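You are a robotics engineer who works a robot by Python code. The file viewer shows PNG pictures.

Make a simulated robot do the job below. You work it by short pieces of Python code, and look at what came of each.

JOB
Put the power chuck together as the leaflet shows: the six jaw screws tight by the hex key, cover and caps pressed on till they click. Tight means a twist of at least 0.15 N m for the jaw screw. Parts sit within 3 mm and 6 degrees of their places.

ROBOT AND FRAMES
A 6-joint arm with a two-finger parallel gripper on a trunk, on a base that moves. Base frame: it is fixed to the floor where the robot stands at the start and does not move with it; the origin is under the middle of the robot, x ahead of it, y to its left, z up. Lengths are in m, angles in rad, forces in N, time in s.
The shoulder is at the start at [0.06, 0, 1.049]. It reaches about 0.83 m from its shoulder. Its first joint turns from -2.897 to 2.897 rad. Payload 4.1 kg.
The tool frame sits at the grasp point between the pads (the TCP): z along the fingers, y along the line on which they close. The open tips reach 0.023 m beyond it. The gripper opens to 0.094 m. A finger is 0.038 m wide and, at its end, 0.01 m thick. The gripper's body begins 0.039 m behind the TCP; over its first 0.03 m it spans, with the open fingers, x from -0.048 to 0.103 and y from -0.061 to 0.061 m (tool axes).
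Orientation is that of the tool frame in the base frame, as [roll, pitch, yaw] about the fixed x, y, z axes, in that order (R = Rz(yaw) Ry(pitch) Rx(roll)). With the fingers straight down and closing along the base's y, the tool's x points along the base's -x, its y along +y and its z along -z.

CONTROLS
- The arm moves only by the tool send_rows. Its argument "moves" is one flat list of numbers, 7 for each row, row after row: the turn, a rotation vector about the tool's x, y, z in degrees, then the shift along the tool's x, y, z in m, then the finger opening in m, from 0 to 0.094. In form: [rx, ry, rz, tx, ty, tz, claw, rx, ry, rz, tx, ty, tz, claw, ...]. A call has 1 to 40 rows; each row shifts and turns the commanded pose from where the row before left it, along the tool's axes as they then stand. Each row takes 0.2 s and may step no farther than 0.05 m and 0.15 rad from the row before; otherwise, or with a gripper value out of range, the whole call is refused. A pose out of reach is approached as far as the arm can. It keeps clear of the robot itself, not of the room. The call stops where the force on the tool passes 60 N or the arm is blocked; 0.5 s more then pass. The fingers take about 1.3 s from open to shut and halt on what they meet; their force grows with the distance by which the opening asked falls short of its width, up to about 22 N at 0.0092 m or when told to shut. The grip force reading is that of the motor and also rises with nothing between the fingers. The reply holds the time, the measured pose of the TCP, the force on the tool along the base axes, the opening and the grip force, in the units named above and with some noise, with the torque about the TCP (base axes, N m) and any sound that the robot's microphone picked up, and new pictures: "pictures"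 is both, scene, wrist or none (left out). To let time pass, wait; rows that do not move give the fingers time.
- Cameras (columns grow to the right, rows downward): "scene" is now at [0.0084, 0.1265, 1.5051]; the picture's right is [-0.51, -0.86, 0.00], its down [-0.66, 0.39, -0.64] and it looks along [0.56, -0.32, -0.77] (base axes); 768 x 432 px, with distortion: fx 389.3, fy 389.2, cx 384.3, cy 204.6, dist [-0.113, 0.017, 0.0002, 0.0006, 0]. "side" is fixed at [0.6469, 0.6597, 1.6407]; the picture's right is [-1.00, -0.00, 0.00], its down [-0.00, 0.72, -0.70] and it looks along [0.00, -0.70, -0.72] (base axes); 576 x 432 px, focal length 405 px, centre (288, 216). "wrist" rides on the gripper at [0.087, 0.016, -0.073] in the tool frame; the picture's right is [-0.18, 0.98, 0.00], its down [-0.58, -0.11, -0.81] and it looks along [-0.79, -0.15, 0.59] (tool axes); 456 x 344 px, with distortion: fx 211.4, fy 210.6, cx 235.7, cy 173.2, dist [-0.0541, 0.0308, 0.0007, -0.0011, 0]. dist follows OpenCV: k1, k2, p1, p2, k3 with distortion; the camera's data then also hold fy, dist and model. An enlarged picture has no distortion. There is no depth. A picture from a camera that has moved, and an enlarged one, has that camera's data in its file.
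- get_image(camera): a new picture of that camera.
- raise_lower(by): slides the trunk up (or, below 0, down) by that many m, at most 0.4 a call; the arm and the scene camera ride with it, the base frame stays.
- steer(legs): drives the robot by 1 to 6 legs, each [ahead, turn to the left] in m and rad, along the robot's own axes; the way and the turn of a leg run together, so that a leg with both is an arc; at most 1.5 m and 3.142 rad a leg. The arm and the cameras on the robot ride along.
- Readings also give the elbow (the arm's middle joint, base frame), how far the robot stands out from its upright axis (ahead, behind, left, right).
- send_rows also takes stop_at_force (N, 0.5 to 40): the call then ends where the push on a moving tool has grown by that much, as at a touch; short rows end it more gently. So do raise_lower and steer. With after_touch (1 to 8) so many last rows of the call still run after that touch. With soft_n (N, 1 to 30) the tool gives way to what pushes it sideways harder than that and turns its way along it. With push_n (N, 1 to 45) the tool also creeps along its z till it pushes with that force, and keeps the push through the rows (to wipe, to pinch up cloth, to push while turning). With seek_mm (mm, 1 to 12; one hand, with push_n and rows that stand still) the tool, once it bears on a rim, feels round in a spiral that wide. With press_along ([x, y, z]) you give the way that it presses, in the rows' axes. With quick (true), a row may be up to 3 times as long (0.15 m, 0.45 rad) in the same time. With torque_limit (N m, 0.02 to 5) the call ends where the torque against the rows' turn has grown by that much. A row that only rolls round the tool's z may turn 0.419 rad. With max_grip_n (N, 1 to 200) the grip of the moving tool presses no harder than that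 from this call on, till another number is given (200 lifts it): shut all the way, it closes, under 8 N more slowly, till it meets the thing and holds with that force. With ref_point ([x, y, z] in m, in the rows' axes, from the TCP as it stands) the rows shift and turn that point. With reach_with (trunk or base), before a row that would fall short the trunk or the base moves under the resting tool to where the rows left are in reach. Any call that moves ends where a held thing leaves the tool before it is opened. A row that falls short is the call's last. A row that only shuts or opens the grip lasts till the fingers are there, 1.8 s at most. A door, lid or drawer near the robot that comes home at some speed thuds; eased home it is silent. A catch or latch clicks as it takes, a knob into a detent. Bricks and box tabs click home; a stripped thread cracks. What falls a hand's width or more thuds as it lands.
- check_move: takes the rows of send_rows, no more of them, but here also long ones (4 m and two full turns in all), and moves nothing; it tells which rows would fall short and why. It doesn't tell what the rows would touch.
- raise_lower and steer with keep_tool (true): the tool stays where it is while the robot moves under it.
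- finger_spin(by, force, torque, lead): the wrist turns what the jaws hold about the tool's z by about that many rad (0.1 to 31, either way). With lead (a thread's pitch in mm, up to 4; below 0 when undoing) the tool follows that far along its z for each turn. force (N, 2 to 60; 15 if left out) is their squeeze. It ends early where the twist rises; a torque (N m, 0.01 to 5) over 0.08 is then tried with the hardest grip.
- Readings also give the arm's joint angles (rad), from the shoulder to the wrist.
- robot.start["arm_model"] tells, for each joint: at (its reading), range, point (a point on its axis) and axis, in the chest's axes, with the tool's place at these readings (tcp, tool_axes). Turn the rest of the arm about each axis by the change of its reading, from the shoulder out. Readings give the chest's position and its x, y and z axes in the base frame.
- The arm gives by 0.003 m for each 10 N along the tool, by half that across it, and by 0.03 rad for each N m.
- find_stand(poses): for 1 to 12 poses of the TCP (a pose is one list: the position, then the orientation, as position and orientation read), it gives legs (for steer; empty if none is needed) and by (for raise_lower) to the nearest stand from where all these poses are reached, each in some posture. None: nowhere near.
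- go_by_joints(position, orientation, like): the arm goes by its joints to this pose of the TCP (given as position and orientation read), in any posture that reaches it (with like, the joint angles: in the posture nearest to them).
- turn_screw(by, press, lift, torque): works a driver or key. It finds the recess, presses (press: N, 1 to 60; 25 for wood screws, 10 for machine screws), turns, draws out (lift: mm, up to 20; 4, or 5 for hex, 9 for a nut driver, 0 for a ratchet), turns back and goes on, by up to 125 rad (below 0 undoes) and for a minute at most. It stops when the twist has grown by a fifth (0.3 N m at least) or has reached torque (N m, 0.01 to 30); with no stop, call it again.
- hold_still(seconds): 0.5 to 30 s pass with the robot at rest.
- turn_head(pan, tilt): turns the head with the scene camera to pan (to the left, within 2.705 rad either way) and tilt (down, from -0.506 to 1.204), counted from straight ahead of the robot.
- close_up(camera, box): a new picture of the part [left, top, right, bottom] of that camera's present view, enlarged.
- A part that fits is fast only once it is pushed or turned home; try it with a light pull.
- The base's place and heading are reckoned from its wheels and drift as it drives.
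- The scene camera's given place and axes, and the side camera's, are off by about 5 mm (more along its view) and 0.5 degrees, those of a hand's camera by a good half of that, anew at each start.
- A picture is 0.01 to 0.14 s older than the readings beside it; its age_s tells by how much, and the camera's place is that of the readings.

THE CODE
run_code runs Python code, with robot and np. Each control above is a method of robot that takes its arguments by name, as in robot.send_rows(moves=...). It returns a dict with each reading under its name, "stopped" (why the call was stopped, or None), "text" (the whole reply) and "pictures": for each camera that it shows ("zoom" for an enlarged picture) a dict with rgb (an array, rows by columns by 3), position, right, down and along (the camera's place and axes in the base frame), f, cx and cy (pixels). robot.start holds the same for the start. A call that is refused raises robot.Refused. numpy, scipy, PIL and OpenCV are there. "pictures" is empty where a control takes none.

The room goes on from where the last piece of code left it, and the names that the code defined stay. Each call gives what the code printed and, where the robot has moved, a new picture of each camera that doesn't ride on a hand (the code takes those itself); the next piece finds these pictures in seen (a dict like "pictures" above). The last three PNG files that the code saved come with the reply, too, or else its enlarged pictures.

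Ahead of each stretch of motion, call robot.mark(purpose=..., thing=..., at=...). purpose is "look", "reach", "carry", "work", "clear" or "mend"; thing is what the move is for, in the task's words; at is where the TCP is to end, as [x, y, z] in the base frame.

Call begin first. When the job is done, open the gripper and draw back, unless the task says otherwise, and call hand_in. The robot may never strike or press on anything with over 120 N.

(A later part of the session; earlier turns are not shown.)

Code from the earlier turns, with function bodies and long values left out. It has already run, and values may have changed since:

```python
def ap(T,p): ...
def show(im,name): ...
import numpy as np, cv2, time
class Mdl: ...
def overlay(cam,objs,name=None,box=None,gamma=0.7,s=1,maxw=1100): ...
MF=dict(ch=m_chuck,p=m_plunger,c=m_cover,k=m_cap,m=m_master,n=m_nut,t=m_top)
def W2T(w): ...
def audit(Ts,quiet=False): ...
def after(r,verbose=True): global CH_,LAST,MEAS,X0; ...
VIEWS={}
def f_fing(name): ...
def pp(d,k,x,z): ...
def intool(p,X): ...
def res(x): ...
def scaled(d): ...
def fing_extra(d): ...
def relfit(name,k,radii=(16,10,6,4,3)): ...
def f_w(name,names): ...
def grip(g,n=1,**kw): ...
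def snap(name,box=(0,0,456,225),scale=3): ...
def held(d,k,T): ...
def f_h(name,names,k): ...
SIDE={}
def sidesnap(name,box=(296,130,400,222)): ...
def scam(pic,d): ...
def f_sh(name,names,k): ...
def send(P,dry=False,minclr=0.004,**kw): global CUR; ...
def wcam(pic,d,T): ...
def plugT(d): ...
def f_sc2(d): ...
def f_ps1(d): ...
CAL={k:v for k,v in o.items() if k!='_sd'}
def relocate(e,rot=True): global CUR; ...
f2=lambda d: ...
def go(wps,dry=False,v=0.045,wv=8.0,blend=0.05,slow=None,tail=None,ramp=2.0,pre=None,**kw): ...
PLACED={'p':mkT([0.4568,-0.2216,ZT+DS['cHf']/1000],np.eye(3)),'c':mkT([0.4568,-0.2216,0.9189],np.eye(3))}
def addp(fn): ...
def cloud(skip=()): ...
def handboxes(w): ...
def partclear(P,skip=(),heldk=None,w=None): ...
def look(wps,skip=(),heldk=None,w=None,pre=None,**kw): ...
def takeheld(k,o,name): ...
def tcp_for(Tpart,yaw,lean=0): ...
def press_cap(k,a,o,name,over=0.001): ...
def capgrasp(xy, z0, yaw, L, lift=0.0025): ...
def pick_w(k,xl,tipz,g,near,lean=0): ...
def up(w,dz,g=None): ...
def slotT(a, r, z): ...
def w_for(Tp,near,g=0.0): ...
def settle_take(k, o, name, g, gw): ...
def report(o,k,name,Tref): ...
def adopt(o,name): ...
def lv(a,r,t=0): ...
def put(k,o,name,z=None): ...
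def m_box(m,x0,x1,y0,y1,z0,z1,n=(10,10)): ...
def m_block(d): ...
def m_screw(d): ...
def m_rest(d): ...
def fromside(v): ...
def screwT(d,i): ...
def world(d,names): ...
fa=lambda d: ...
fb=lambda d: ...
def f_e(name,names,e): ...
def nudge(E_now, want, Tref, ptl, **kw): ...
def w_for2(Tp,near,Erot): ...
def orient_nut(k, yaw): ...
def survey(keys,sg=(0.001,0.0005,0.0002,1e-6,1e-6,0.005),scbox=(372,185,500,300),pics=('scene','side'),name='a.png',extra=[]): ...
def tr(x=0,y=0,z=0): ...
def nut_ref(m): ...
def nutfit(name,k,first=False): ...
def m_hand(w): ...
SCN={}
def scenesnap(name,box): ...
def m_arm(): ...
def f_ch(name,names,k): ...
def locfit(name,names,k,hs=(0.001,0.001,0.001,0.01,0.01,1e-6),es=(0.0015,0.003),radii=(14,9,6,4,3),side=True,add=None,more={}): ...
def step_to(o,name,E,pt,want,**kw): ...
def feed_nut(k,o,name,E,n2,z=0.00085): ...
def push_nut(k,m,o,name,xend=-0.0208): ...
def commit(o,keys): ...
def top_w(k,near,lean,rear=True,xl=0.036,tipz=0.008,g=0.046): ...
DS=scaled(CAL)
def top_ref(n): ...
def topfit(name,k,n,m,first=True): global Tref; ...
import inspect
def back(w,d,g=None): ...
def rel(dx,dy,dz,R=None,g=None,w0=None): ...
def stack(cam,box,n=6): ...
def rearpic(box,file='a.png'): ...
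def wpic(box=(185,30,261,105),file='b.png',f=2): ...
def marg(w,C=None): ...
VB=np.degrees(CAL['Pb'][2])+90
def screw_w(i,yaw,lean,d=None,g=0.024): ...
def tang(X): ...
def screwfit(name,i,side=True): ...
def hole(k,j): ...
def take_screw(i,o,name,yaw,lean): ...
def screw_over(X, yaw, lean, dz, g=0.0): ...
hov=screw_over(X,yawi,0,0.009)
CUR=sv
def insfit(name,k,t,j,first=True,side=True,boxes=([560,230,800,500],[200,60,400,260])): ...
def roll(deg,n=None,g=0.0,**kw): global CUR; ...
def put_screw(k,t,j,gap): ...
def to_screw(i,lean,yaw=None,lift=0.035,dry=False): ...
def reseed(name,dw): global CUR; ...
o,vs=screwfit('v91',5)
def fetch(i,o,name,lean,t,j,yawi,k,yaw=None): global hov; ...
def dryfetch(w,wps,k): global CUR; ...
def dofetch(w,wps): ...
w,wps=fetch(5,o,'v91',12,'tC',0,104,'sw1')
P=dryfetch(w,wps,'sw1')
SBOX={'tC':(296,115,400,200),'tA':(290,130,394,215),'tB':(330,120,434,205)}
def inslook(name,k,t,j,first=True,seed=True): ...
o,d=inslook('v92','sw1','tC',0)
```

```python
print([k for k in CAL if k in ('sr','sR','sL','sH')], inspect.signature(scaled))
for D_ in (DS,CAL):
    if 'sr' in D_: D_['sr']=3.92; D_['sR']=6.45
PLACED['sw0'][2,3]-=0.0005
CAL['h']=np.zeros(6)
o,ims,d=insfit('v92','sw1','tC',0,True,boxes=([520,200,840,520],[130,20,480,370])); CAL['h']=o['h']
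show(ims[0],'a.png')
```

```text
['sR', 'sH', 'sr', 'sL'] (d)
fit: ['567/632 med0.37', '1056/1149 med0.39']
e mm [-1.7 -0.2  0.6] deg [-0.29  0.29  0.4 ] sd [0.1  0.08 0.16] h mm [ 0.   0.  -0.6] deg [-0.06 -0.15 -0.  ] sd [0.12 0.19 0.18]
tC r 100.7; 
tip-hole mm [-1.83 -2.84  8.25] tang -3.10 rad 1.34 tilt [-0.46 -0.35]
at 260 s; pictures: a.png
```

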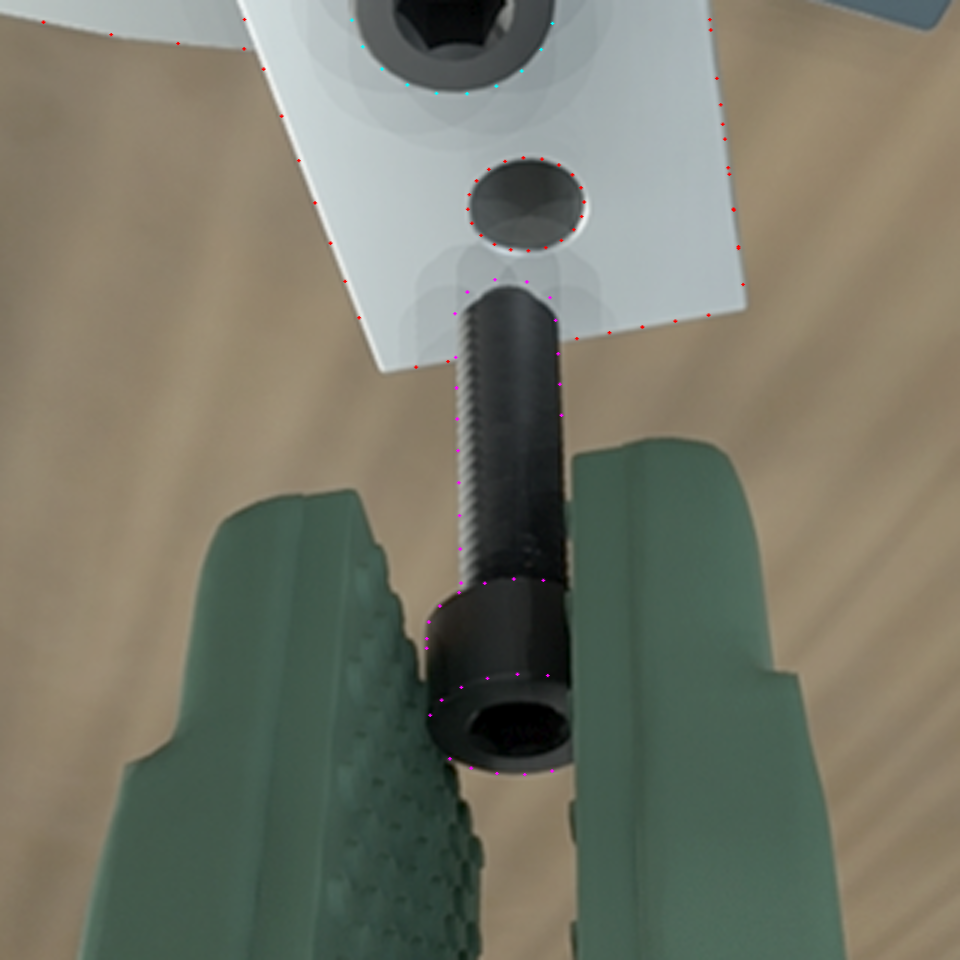

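```python
def m_screw(d):
    m=Mdl(); m.can((0,0),d['sR'],0,d['sH']-0.5,5); m.arc((0,0),d['sR'],0,20); m.arc((0,0),d['sR'],d['sH']-0.5,20); m.can((0,0),d['sr'],-d['sL']+1.5,0,8); m.arc((0,0),d['sr']-0.7,-d['sL']+0.3,10); return m
MF['s']=m_screw
def insert(d,depth=0.0275,radoff=-0.0003):
    tg=tang(CUR); rad=np.array([tg[1],-tg[0],0])
    w1=CUR.copy(); w1[:3]+=np.array([0,0,0.0025])-d+radoff*rad; z0=w1[2]-0.0025
    zs=[0,-0.002,-0.005,-0.010,-0.015,-0.020,-0.025,-0.0275,-0.0025-depth]
    P=np.array([(CUR+w1)/2]+[up(w1,z,0.0) for z in zs])
    r=send(P,stop_at_force=4); print(r['stopped'],'depth',(CUR[2]-z0)*1000); return r
r=insert(d)
o,d=inslook('v93','sw1','tC',0,False)
```

```text
rows 10 leaf clr 0.129 joint margin [2.24 1.54 0.58 2.68 1.47 2.46] max dq 0.01
t 262.5 tcp [  0.4751  -0.2993   0.9936 104.1012  11.8232  -0.3879] err mm [ 1.4 -0.6  1.5] deg [-0.41  0.18 -0.1 ] F [-0.7, -0.2, 0.3] M [-0.03, 0.0, -0.03] w 0.012 21.8 cz 1.157 STOP: stopped in row 10: the force on the tool changed by as much as was asked; the commanded pose now lies on the row's line, as far along as the tool got
   >> joints allow a turn about the tool's z of: [2.443, -3.491] | stopped in row 10: the force on the tool changed by as much as was asked; the commanded pose now lies on the row's line, as far along as the tool got
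   CUR [  0.4738  -0.2987   0.9921 104.      12.       0.       0.    ]
stopped in row 10: the force on the tool changed by as much as was asked; the commanded pose now lies on the row's line, as far along as the tool got depth -25.496671793174606
seed dz 0.4
fit: ['540/669 med0.45', '1004/1085 med0.39']
e mm [-1.  -0.1  0.3] deg [-0.28  0.3  -0.08] sd [0.06 0.07 0.1 ] h mm [ 0.1  0.  -0.7] deg [-0.08 -0.16 -0.  ] sd [0.14 0.18 0.15]
tC r 100.5; 
tip-hole mm [ -0.4    0.72 -25.5 ] tang 0.07 rad -0.82 tilt [-0.35 -0.31]
at 262 s; pictures: scene, side, a.png, b.png
```

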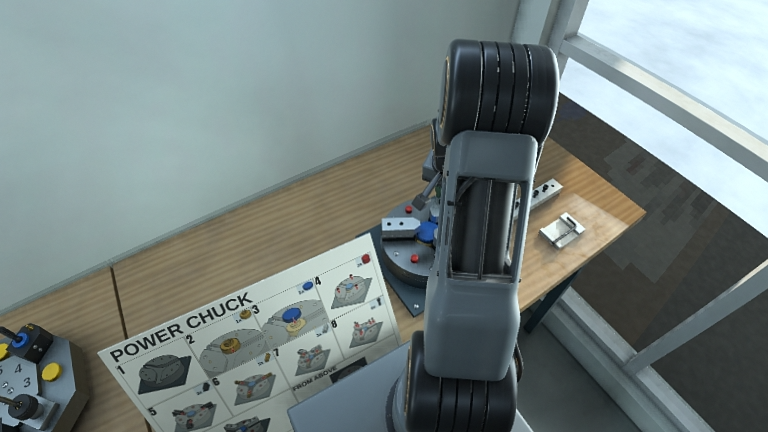

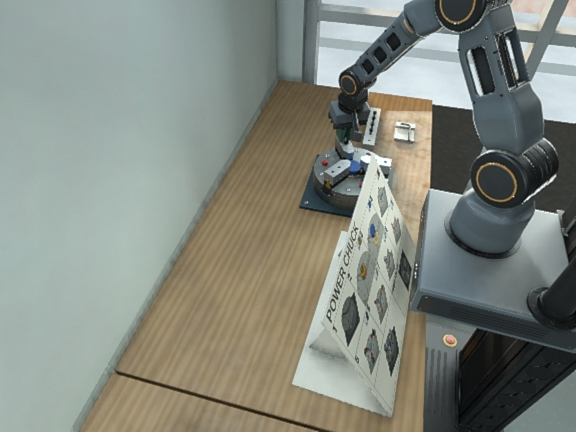

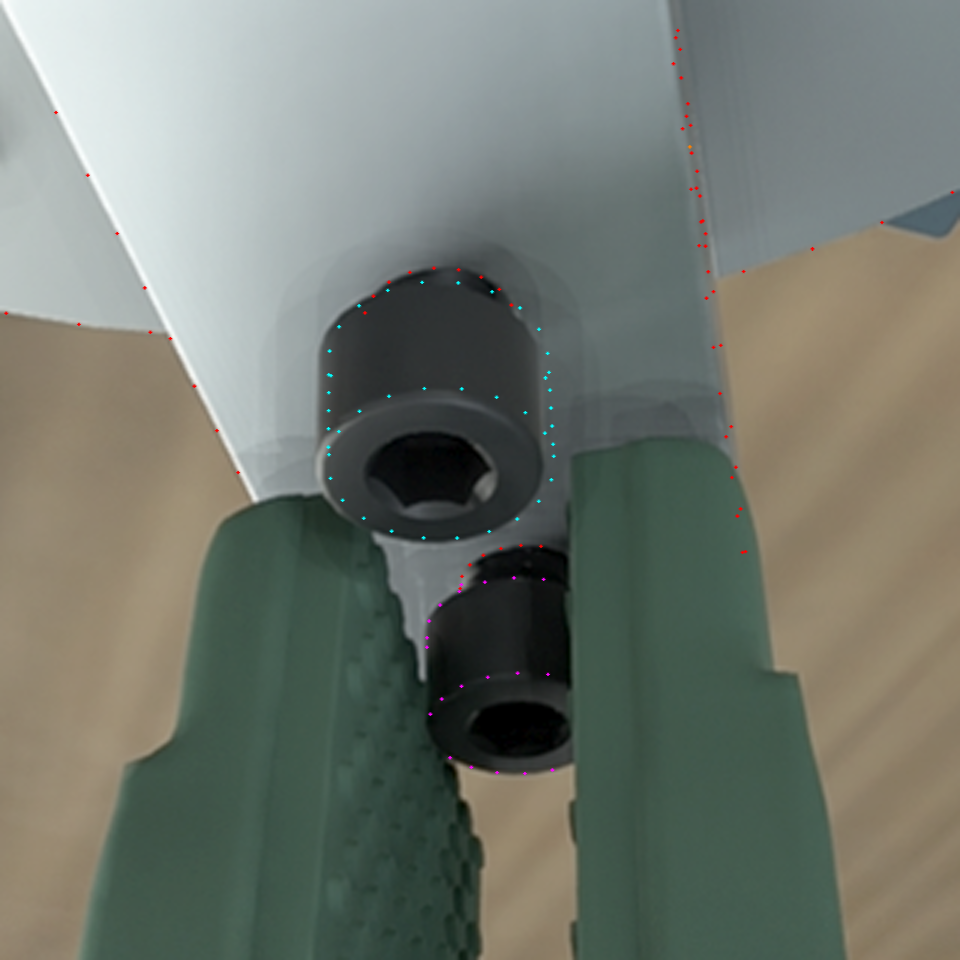

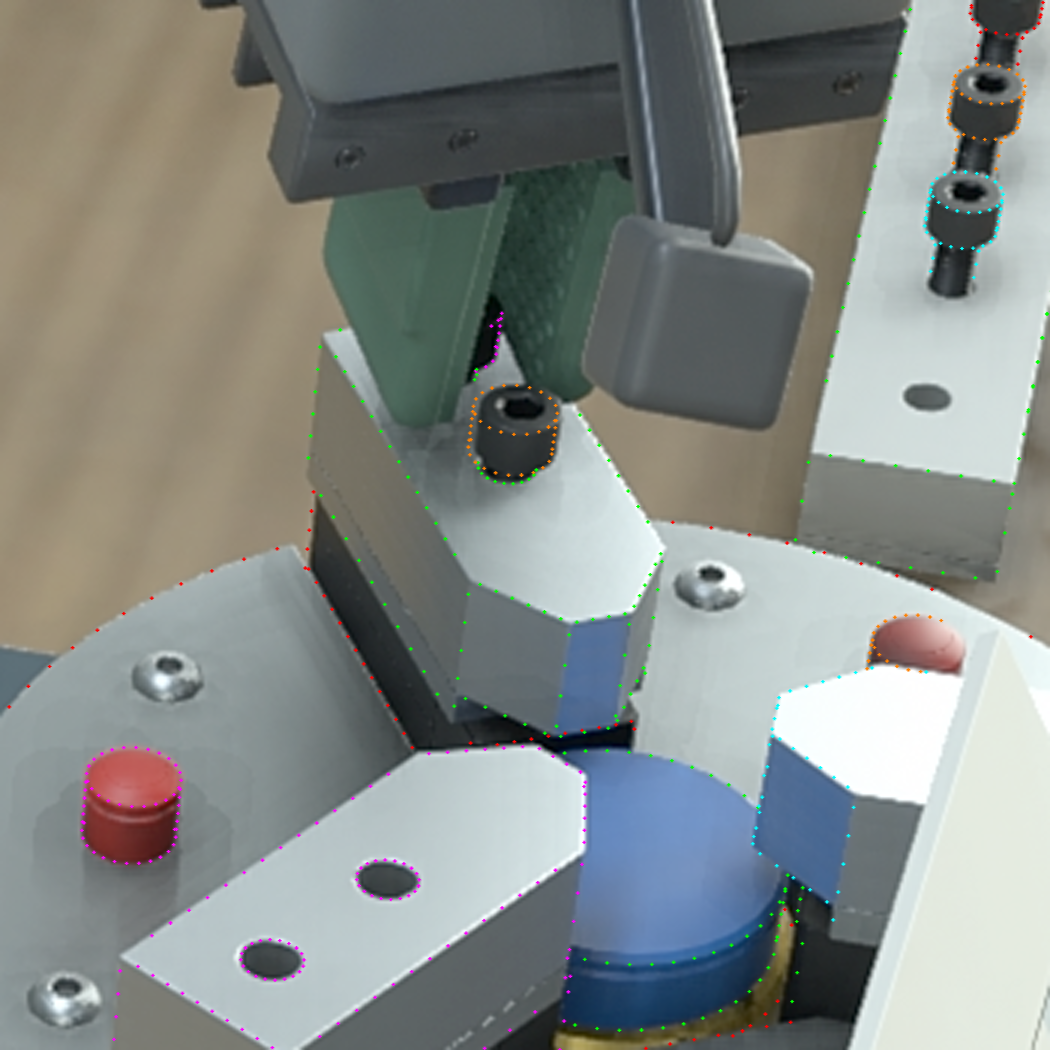

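```python
put_screw('sw1','tC',0,0.0045); relocate(o['ev93'],rot=False)
def reach_screw(i,lean,name):
    g,wps,P=to_screw(i,lean)
    robot.mark(purpose='reach',thing='jaw screw',at=list(g[:3]))
    r=go(wps,blend=0.04,pre=0.02,wv=8.2)
    snap(name); sidesnap(name,(350,85,430,165))
    dz=LAST['position'][2]-0.0012-CUR[2]; print('seed dz %.1f'%(dz*1000))
    if abs(dz)>0.0015: reseed(name,[0,0,dz])
    o,vs=screwfit(name,i)
    show(overlay(*vs[0][1](o),maxw=1000),'a.png'); return o
g,wps,P=to_screw(1,0); print(P.round(3))
assert partclear(P,('sw0','sw1'))[0][0]>0.005
o=reach_screw(1,0,'v94')
w,wps=fetch(1,o,'v94',0,'tA',1,190,'sw2'); P=dryfetch(w,wps,'sw2'); print(P.round(3))
audit([W2T(np.r_[screw_over(hole('tA',1),y,0,-0.027)]) for y in range(190,60,-10)])
```

```text
rows 9 leaf clr 0.132 joint margin [1.87 1.07 0.59 2.69 1.16 2.47] max dq 0.13
parts ((0.0075, 's1', 4, 8), 0.271)
[[  0.474  -0.3     1.002 104.     12.      0.      0.021]
 [  0.466  -0.31    1.024 101.993  11.197   0.      0.022]
 [  0.444  -0.342   1.022  96.108   8.841   0.      0.023]
 [  0.421  -0.373   1.016  90.273   6.506   0.      0.023]
 [  0.4    -0.401   1.     84.919   4.363   0.      0.023]
 [  0.381  -0.427   0.979  79.945   2.373   0.      0.024]
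 [  0.363  -0.452   0.955  75.254   0.496   0.      0.024]
 [  0.358  -0.459   0.929  74.016   0.      0.      0.024]
 [  0.358  -0.459   0.919  74.016   0.      0.      0.024]]
rows 9 leaf clr 0.132 joint margin [1.87 1.07 0.59 2.69 1.16 2.47] max dq 0.13
parts ((0.0075, 's1', 4, 8), 0.271)
rows 10 leaf clr 0.132 joint margin [1.87 1.07 0.59 2.69 1.16 2.47] max dq 0.13
t 266.0 tcp [ 0.3611 -0.4597  0.9194 73.9736 -0.232   0.1366] err mm [ 2.8 -0.7  0.5] deg [0.14 0.23 0.04] F [1.2, -0.5, -0.7] M [0.0, -0.01, 0.0] w 0.0234 0.0 cz 1.157  
   >> joints allow a turn about the tool's z of: [2.443, -3.491]
seed dz -1.0
fit: ['259/274 med0.40', '413/442 med0.38']
e mm [0.4 1.  0.7] deg [0.13 0.26 0.11] sd [0.1  0.09 0.17] 
screw off [-0.01  0.1 ]
corr [ -3.   -0.5 -13.3]
rows 18 leaf clr 0.085 joint margin [1.87 1.07 0.44 2.86 1.11 2.09] max dq 0.11
parts ((0.0125, 's2', 2, 0), 0.284)
tip clr [0.009 0.015 0.019 0.02 ]
[[  0.356  -0.459   0.916  74.016   0.      0.      0.   ]
 [  0.356  -0.459   0.949  74.016   0.      0.      0.   ]
 [  0.363  -0.446   0.982  79.688   0.      0.      0.   ]
 [  0.373  -0.426   0.994  87.741   0.      0.      0.   ]
 [  0.383  -0.407   1.006  95.794   0.      0.      0.   ]
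 [  0.393  -0.388   1.017 103.846   0.      0.      0.   ]
 [  0.402  -0.368   1.027 111.899   0.      0.      0.   ]
 [  0.412  -0.349   1.033 119.951   0.      0.      0.   ]
 [  0.422  -0.329   1.035 128.004   0.      0.      0.   ]
 [  0.432  -0.31    1.036 136.056   0.      0.      0.   ]
 [  0.442  -0.291   1.038 144.109   0.      0.      0.   ]
 [  0.451  -0.271   1.039 152.161   0.      0.      0.   ]
 [  0.461  -0.252   1.041 160.214   0.      0.      0.   ]
 [  0.471  -0.233   1.042 168.266   0.      0.      0.   ]
 [  0.481  -0.213   1.044 176.319   0.      0.      0.   ]
 [  0.49   -0.194   1.045 184.371   0.      0.      0.   ]
 [  0.497  -0.18    1.035 189.999   0.      0.      0.   ]
 [  0.497  -0.18    1.024 190.      0.      0.      0.   ]]
rows 13 leaf clr 0.036 joint margin [2.45 1.64 0.43 2.86 1.43 1.81] max dq 0.17
at 266 s; pictures: scene, side, a.png
```

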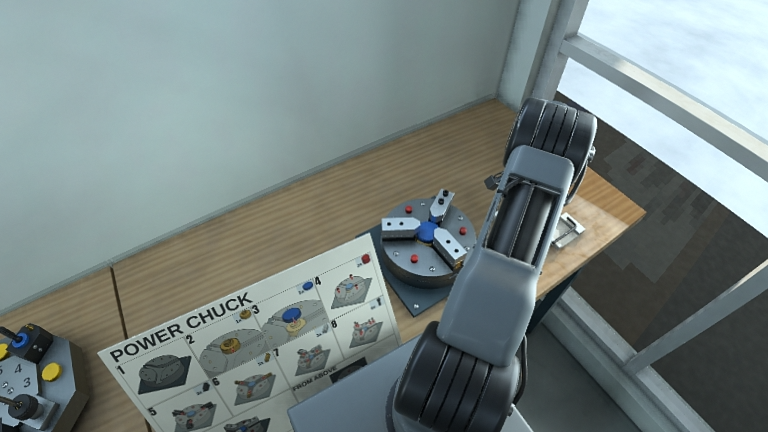

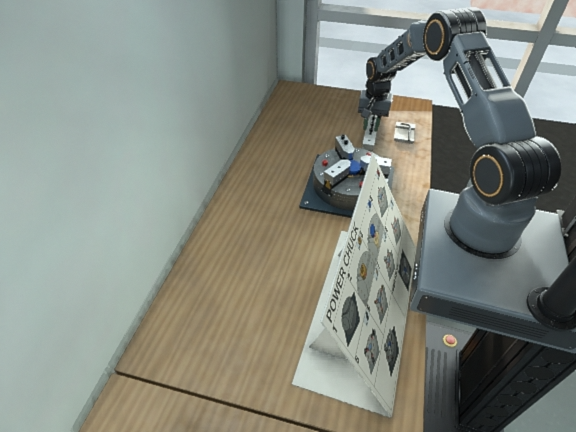

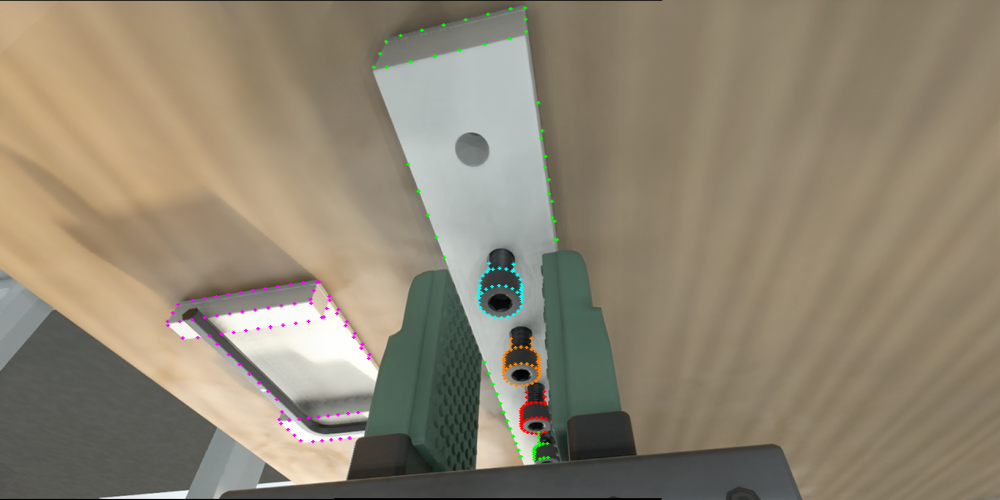

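```python
r=dofetch(w,wps)
o,d=inslook('v95','sw2','tA',1)
```

```text
t 266.6 tcp [ 0.3576 -0.4602  0.9104 74.0561 -0.128  -0.0279] err mm [ 1.2 -0.8  5.6] deg [-0.03  0.13 -0.04] F [0.4, 0.4, 7.8] M [0.04, 0.0, 0.0] w 0.0119 22.4 cz 1.1572  
   >> joints allow a turn about the tool's z of: [2.443, -3.491]
rows 18 leaf clr 0.085 joint margin [1.87 1.07 0.44 2.86 1.11 2.09] max dq 0.11
t 270.6 tcp [  0.4967  -0.1815   1.0281 189.9137   0.2147  -0.2443] err mm [-0.6 -1.2  3.9] deg [-0.24 -0.21  0.09] F [-0.2, -0.8, 0.1] M [-0.01, 0.01, 0.0] w 0.0119 21.3 cz 1.157  
   >> joints allow a turn about the tool's z of: [3.84, -2.094]
seed dz 2.5
fit: ['432/547 med0.54', '690/740 med0.39']
e mm [ 2.3 -0.9 -0.6] deg [-0.2  -0.26  0.2 ] sd [0.12 0.12 0.11] h mm [-0.  -0.1  0.2] deg [ 0.03  0.28 -0.  ] sd [0.16 0.16 0.29]
tA r 102.6; 
tip-hole mm [-3.99 -3.45 12.35] tang -5.24 rad -0.59 tilt [-0.24  0.04]
at 271 s; pictures: scene, side, a.png, b.png
```

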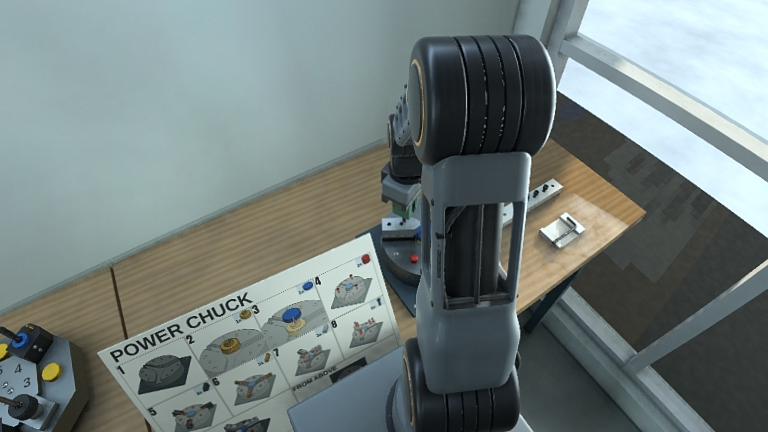

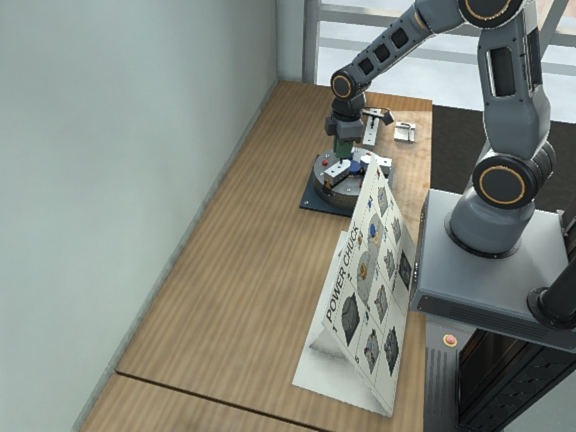

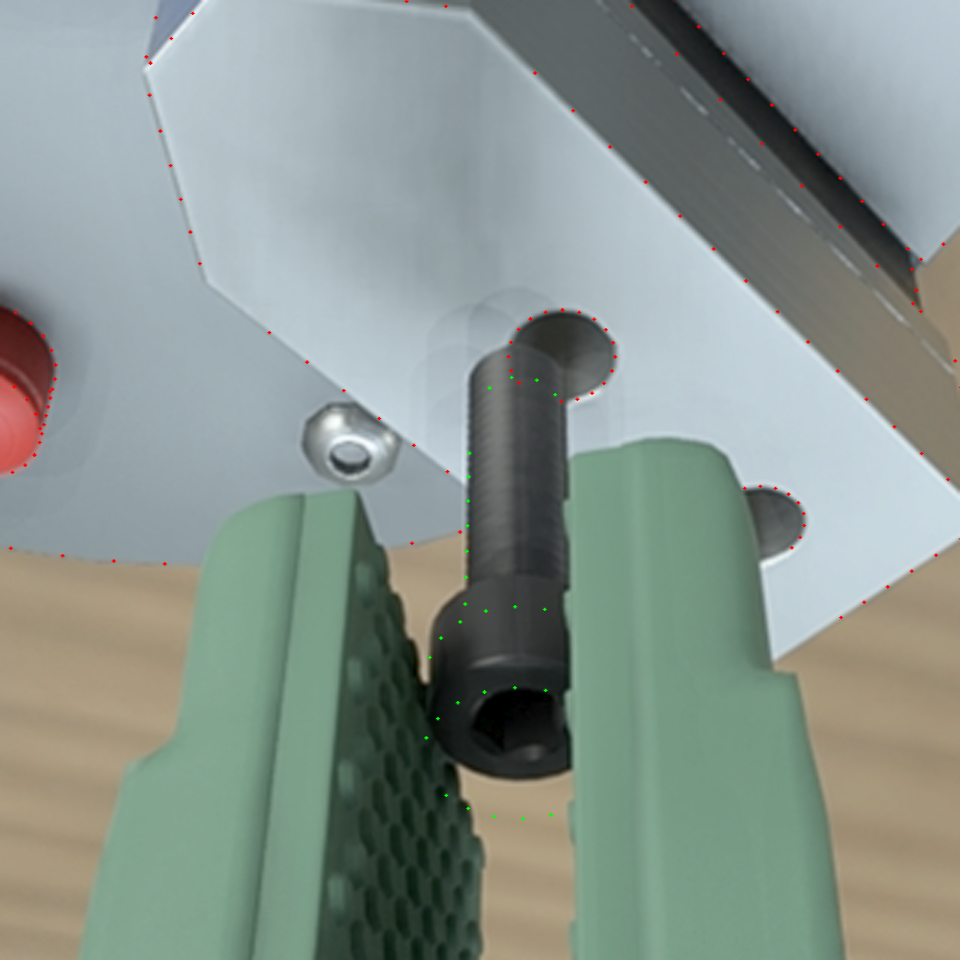

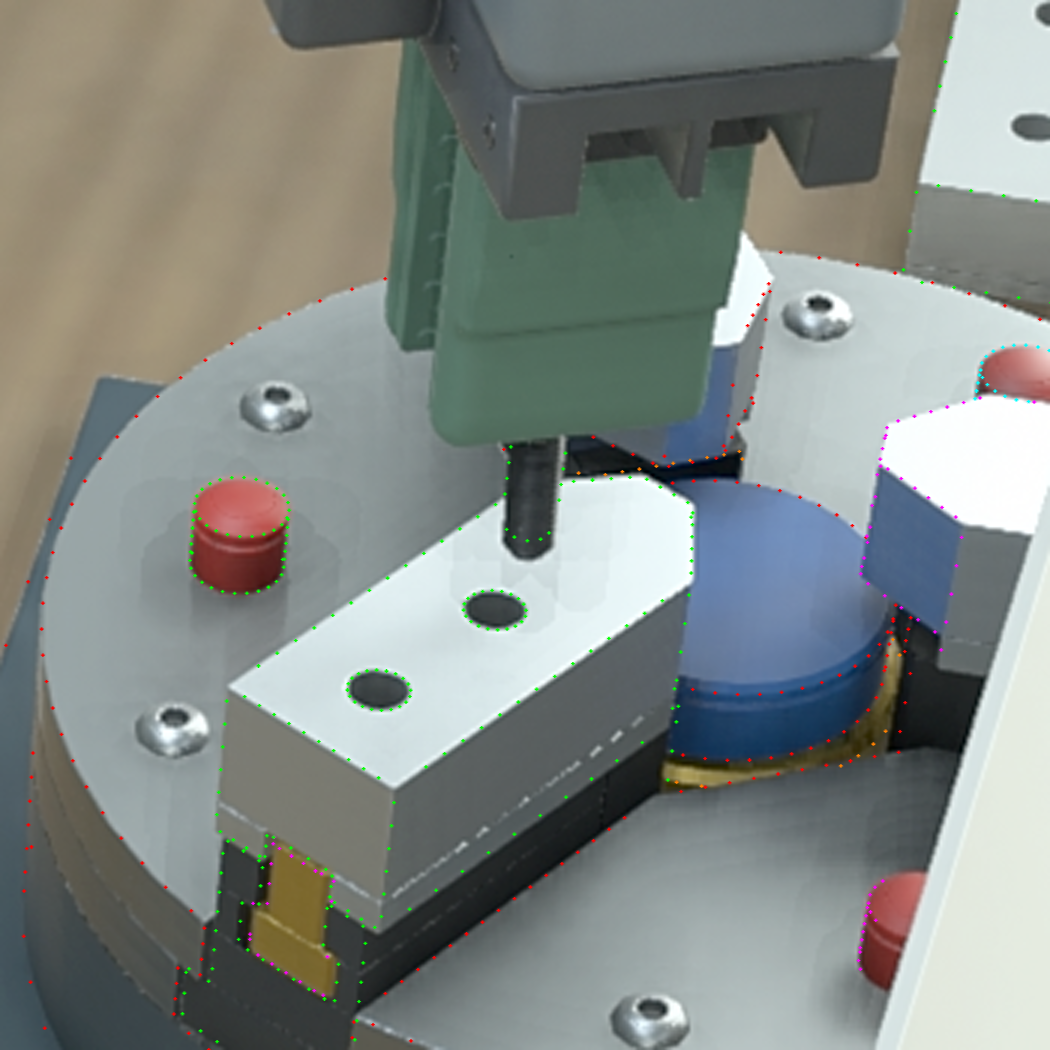

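```python
def dofetch(w,wps):
    robot.mark(purpose='reach',thing='jaw screw',at=list(w[:3]))
    r=go([w],tail=[w[6],0.0],max_grip_n=200)
    assert 0.010<LAST['gripper_width']<0.014
    robot.mark(purpose='carry',thing='jaw screw',at=list(wps[-1][:3]-[0,0,0.034]))
    return go(wps,blend=0.05,wv=8.2)
CAL['H0']=CAL['H0']@tr(0,0,-0.003); CAL['h']=np.zeros(6)
o,ims,d=insfit('v95','sw2','tA',1,True,boxes=([520,200,840,520],[130,20,480,370])); CAL['h']=o['h']
show(ims[0],'a.png'); show(ims[1],'b.png')
```

```text
fit: ['440/547 med0.54', '698/743 med0.38']
e mm [ 2.3 -0.9 -0.6] deg [-0.2  -0.26  0.2 ] sd [0.12 0.12 0.11] h mm [-0.   0.  -0.3] deg [ 0.09  0.29 -0.  ] sd [0.14 0.15 0.22]
tA r 102.5; 
tip-hole mm [-4.1  -3.44  8.9 ] tang -5.31 rad -0.68 tilt [-0.17  0.06]
at 271 s; pictures: a.png, b.png
```

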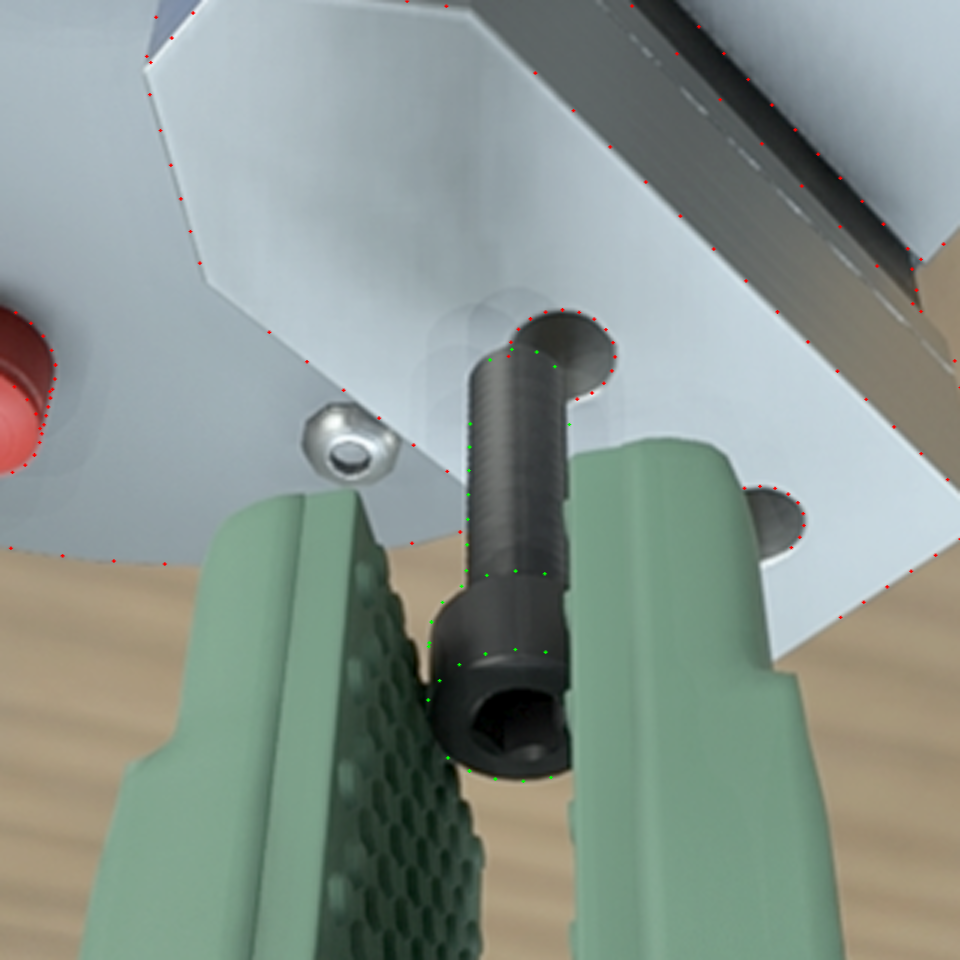

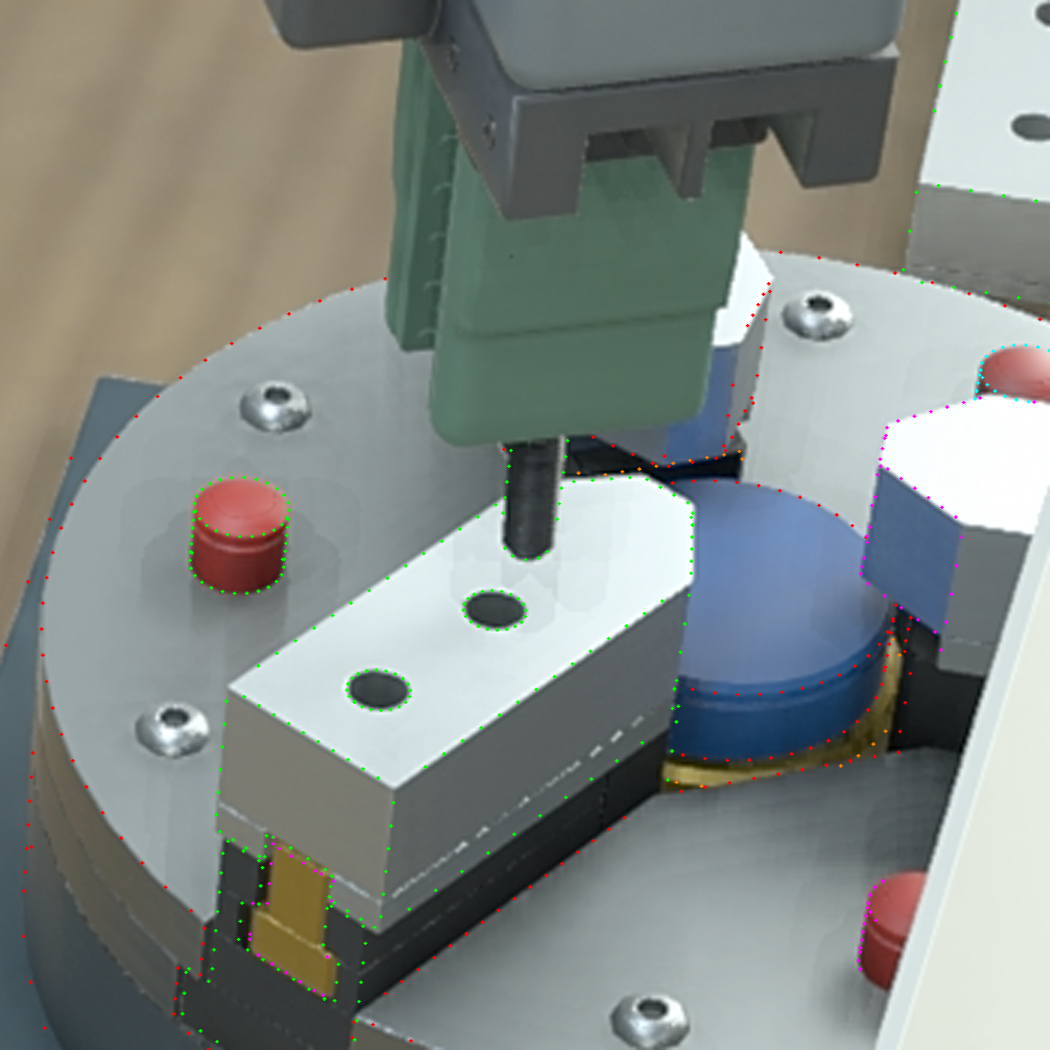

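```python
def insert_start(d,name,k,t,j,deg=120):
    z0=CUR[2]-d[2]
    r=insert(d,radoff=0.0)
    dep=(z0-CUR[2])*1000
    if r['stopped'] and 24<dep<27.5 and deg:
        robot.mark(purpose='work',thing='jaw screw',at=list(CUR[:3]))
        r=roll(deg,push_n=3,torque_limit=0.12)
    return inslook(name,k,t,j,False)
o,d=insert_start(d,'v96','sw2','tA',1)
```

```text
rows 10 leaf clr 0.082 joint margin [2.45 1.64 0.43 2.86 1.33 2.09] max dq 0.01
t 273.2 tcp [  0.5009  -0.1783   0.9944 189.925    0.304   -0.2513] err mm [-0.5 -1.4 -0. ] deg [-0.25 -0.3   0.07] F [0.6, -1.0, 1.3] M [-0.02, -0.02, 0.0] w 0.0119 22.2 cz 1.157 STOP: stopped in row 10: the force on the tool changed by as much as was asked; the commanded pose now lies on the row's line, as far along as the tool got
   >> joints allow a turn about the tool's z of: [3.84, -2.094] | stopped in row 10: the force on the tool changed by as much as was asked; the commanded pose now lies on the row's line, as far along as the tool got
   CUR [  0.5014  -0.1769   0.9944 190.       0.       0.       0.    ]
stopped in row 10: the force on the tool changed by as much as was asked; the commanded pose now lies on the row's line, as far along as the tool got depth -23.301229651208843
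seed dz 0.4
fit: ['400/491 med0.49', '609/656 med0.36']
e mm [ 2.5 -0.8  1. ] deg [-0.23 -0.29  0.12] sd [0.07 0.08 0.09] h mm [ 0.2 -0.  -0.2] deg [ 0.11  0.3  -0.  ] sd [0.15 0.17 0.2 ]
tA r 102.6; 
tip-hole mm [ -0.14   0.36 -24.71] tang 0.17 rad -0.34 tilt [-0.19  0.04]
at 273 s; pictures: scene, side, a.png, b.png
```

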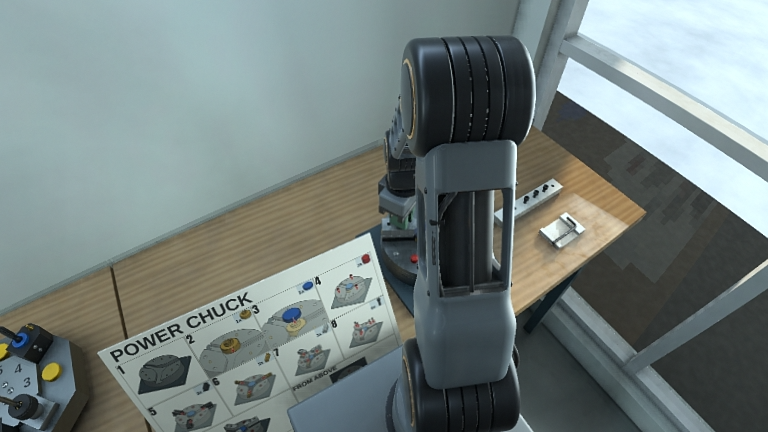

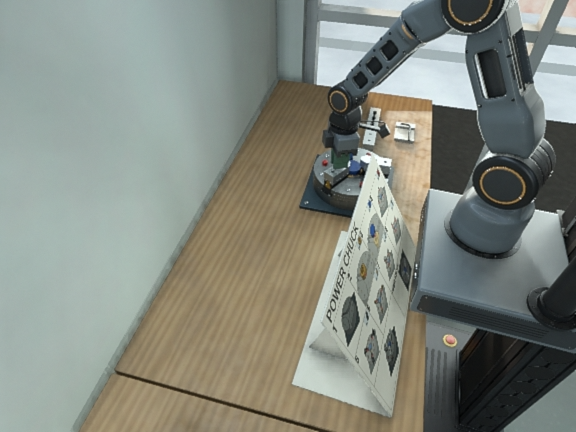

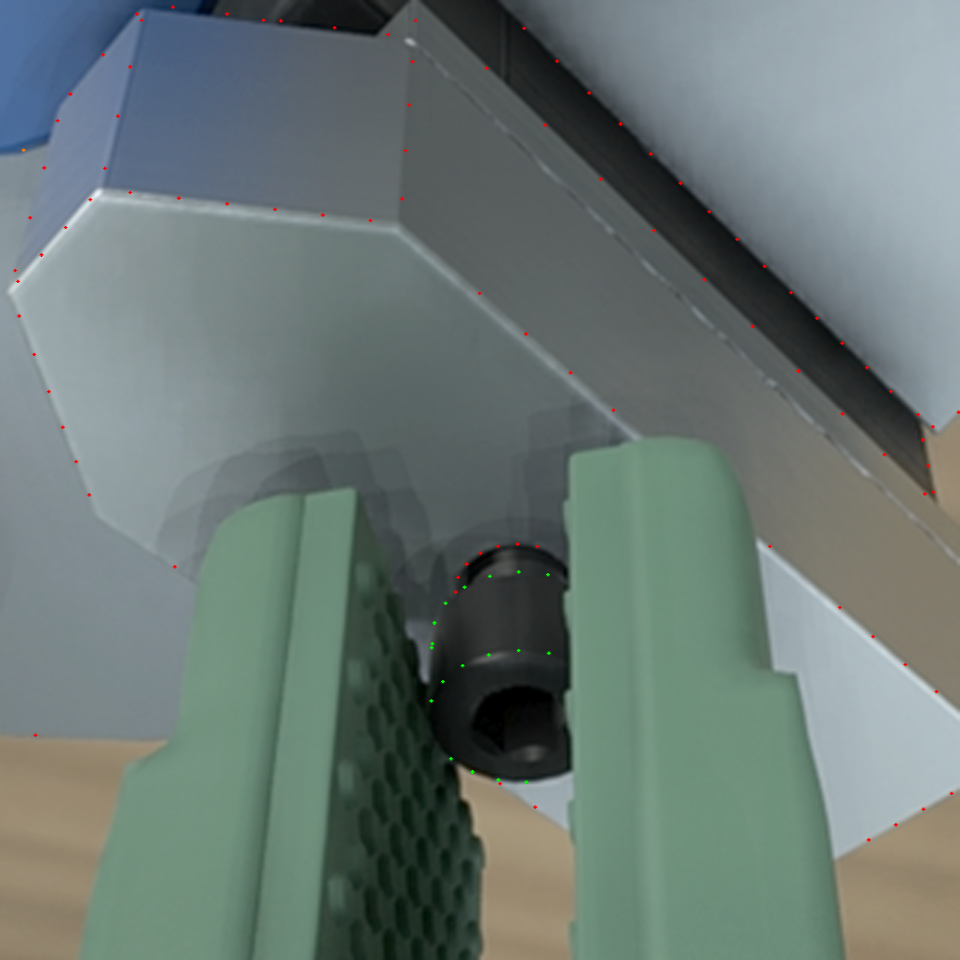

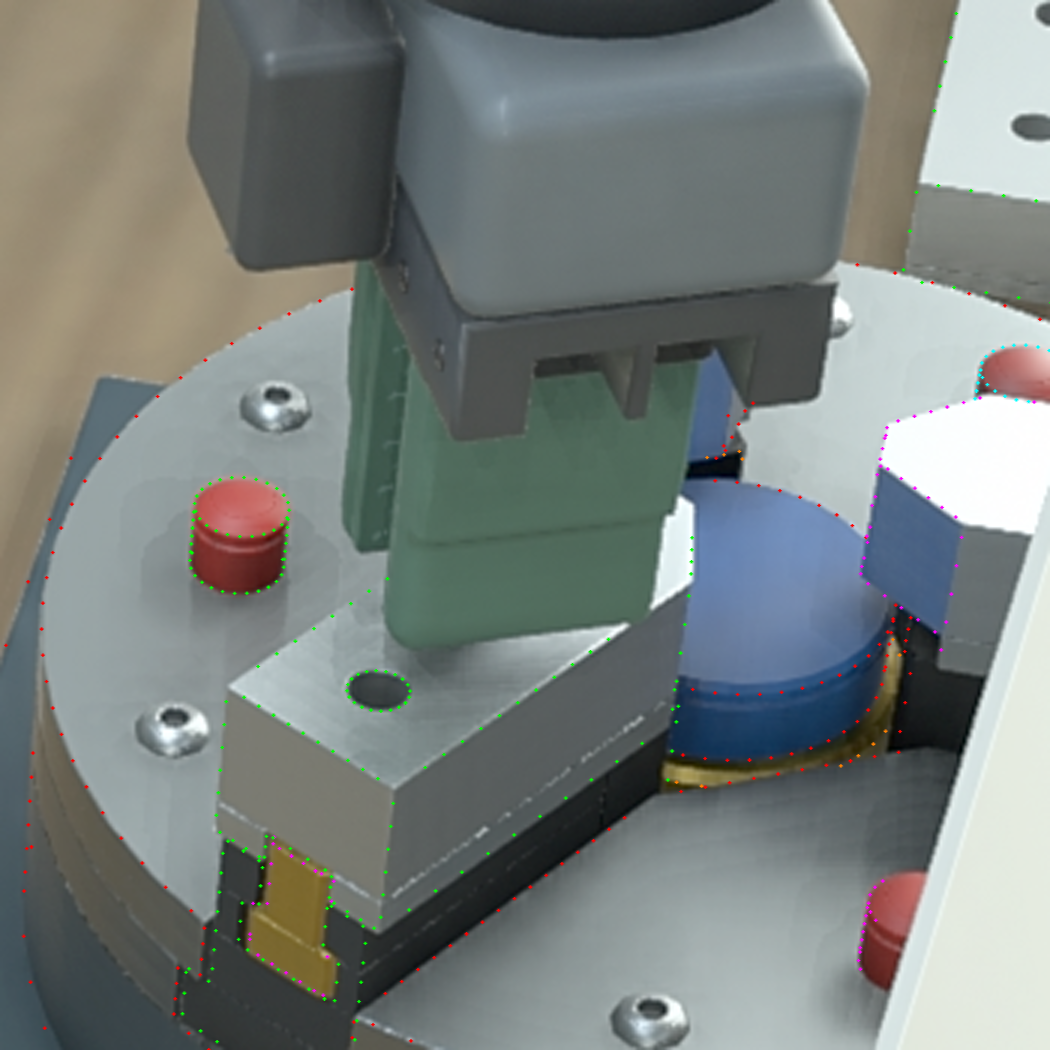

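```python
relocate(o['ev96'],rot=False)
robot.mark(purpose='work',thing='jaw screw',at=list(CUR[:3]))
r=roll(120,push_n=3,torque_limit=0.12)
o,d=inslook('v97','sw2','tA',1,False)
```

```text
t 274.9 tcp [ 0.5022 -0.1773  0.9945 69.6465  0.0431 -0.1488] err mm [3.1 0.7 1.5] deg [-0.15 -0.04  0.35] F [0.6, 0.3, 3.3] M [0.02, 0.0, 0.02] w 0.0119 21.7 cz 1.157  
   >> joints allow a turn about the tool's z of: [1.745, -4.189]
rolled 120.7 dz -0.4
seed dz 1.4
fit: ['496/599 med0.44', '645/695 med0.38']
e mm [1.5 0.9 0.3] deg [-0.24  0.02  0.31] sd [0.08 0.07 0.09] h mm [ 0.1 -0.1 -0.2] deg [ 0.13  0.29 -0.  ] sd [0.14 0.17 0.19]
tA r 102.6; 
tip-hole mm [  1.21   1.08 -25.33] tang 1.61 rad 0.19 tilt [ 0.   -0.16]
at 275 s; pictures: scene, side, a.png, b.png
```

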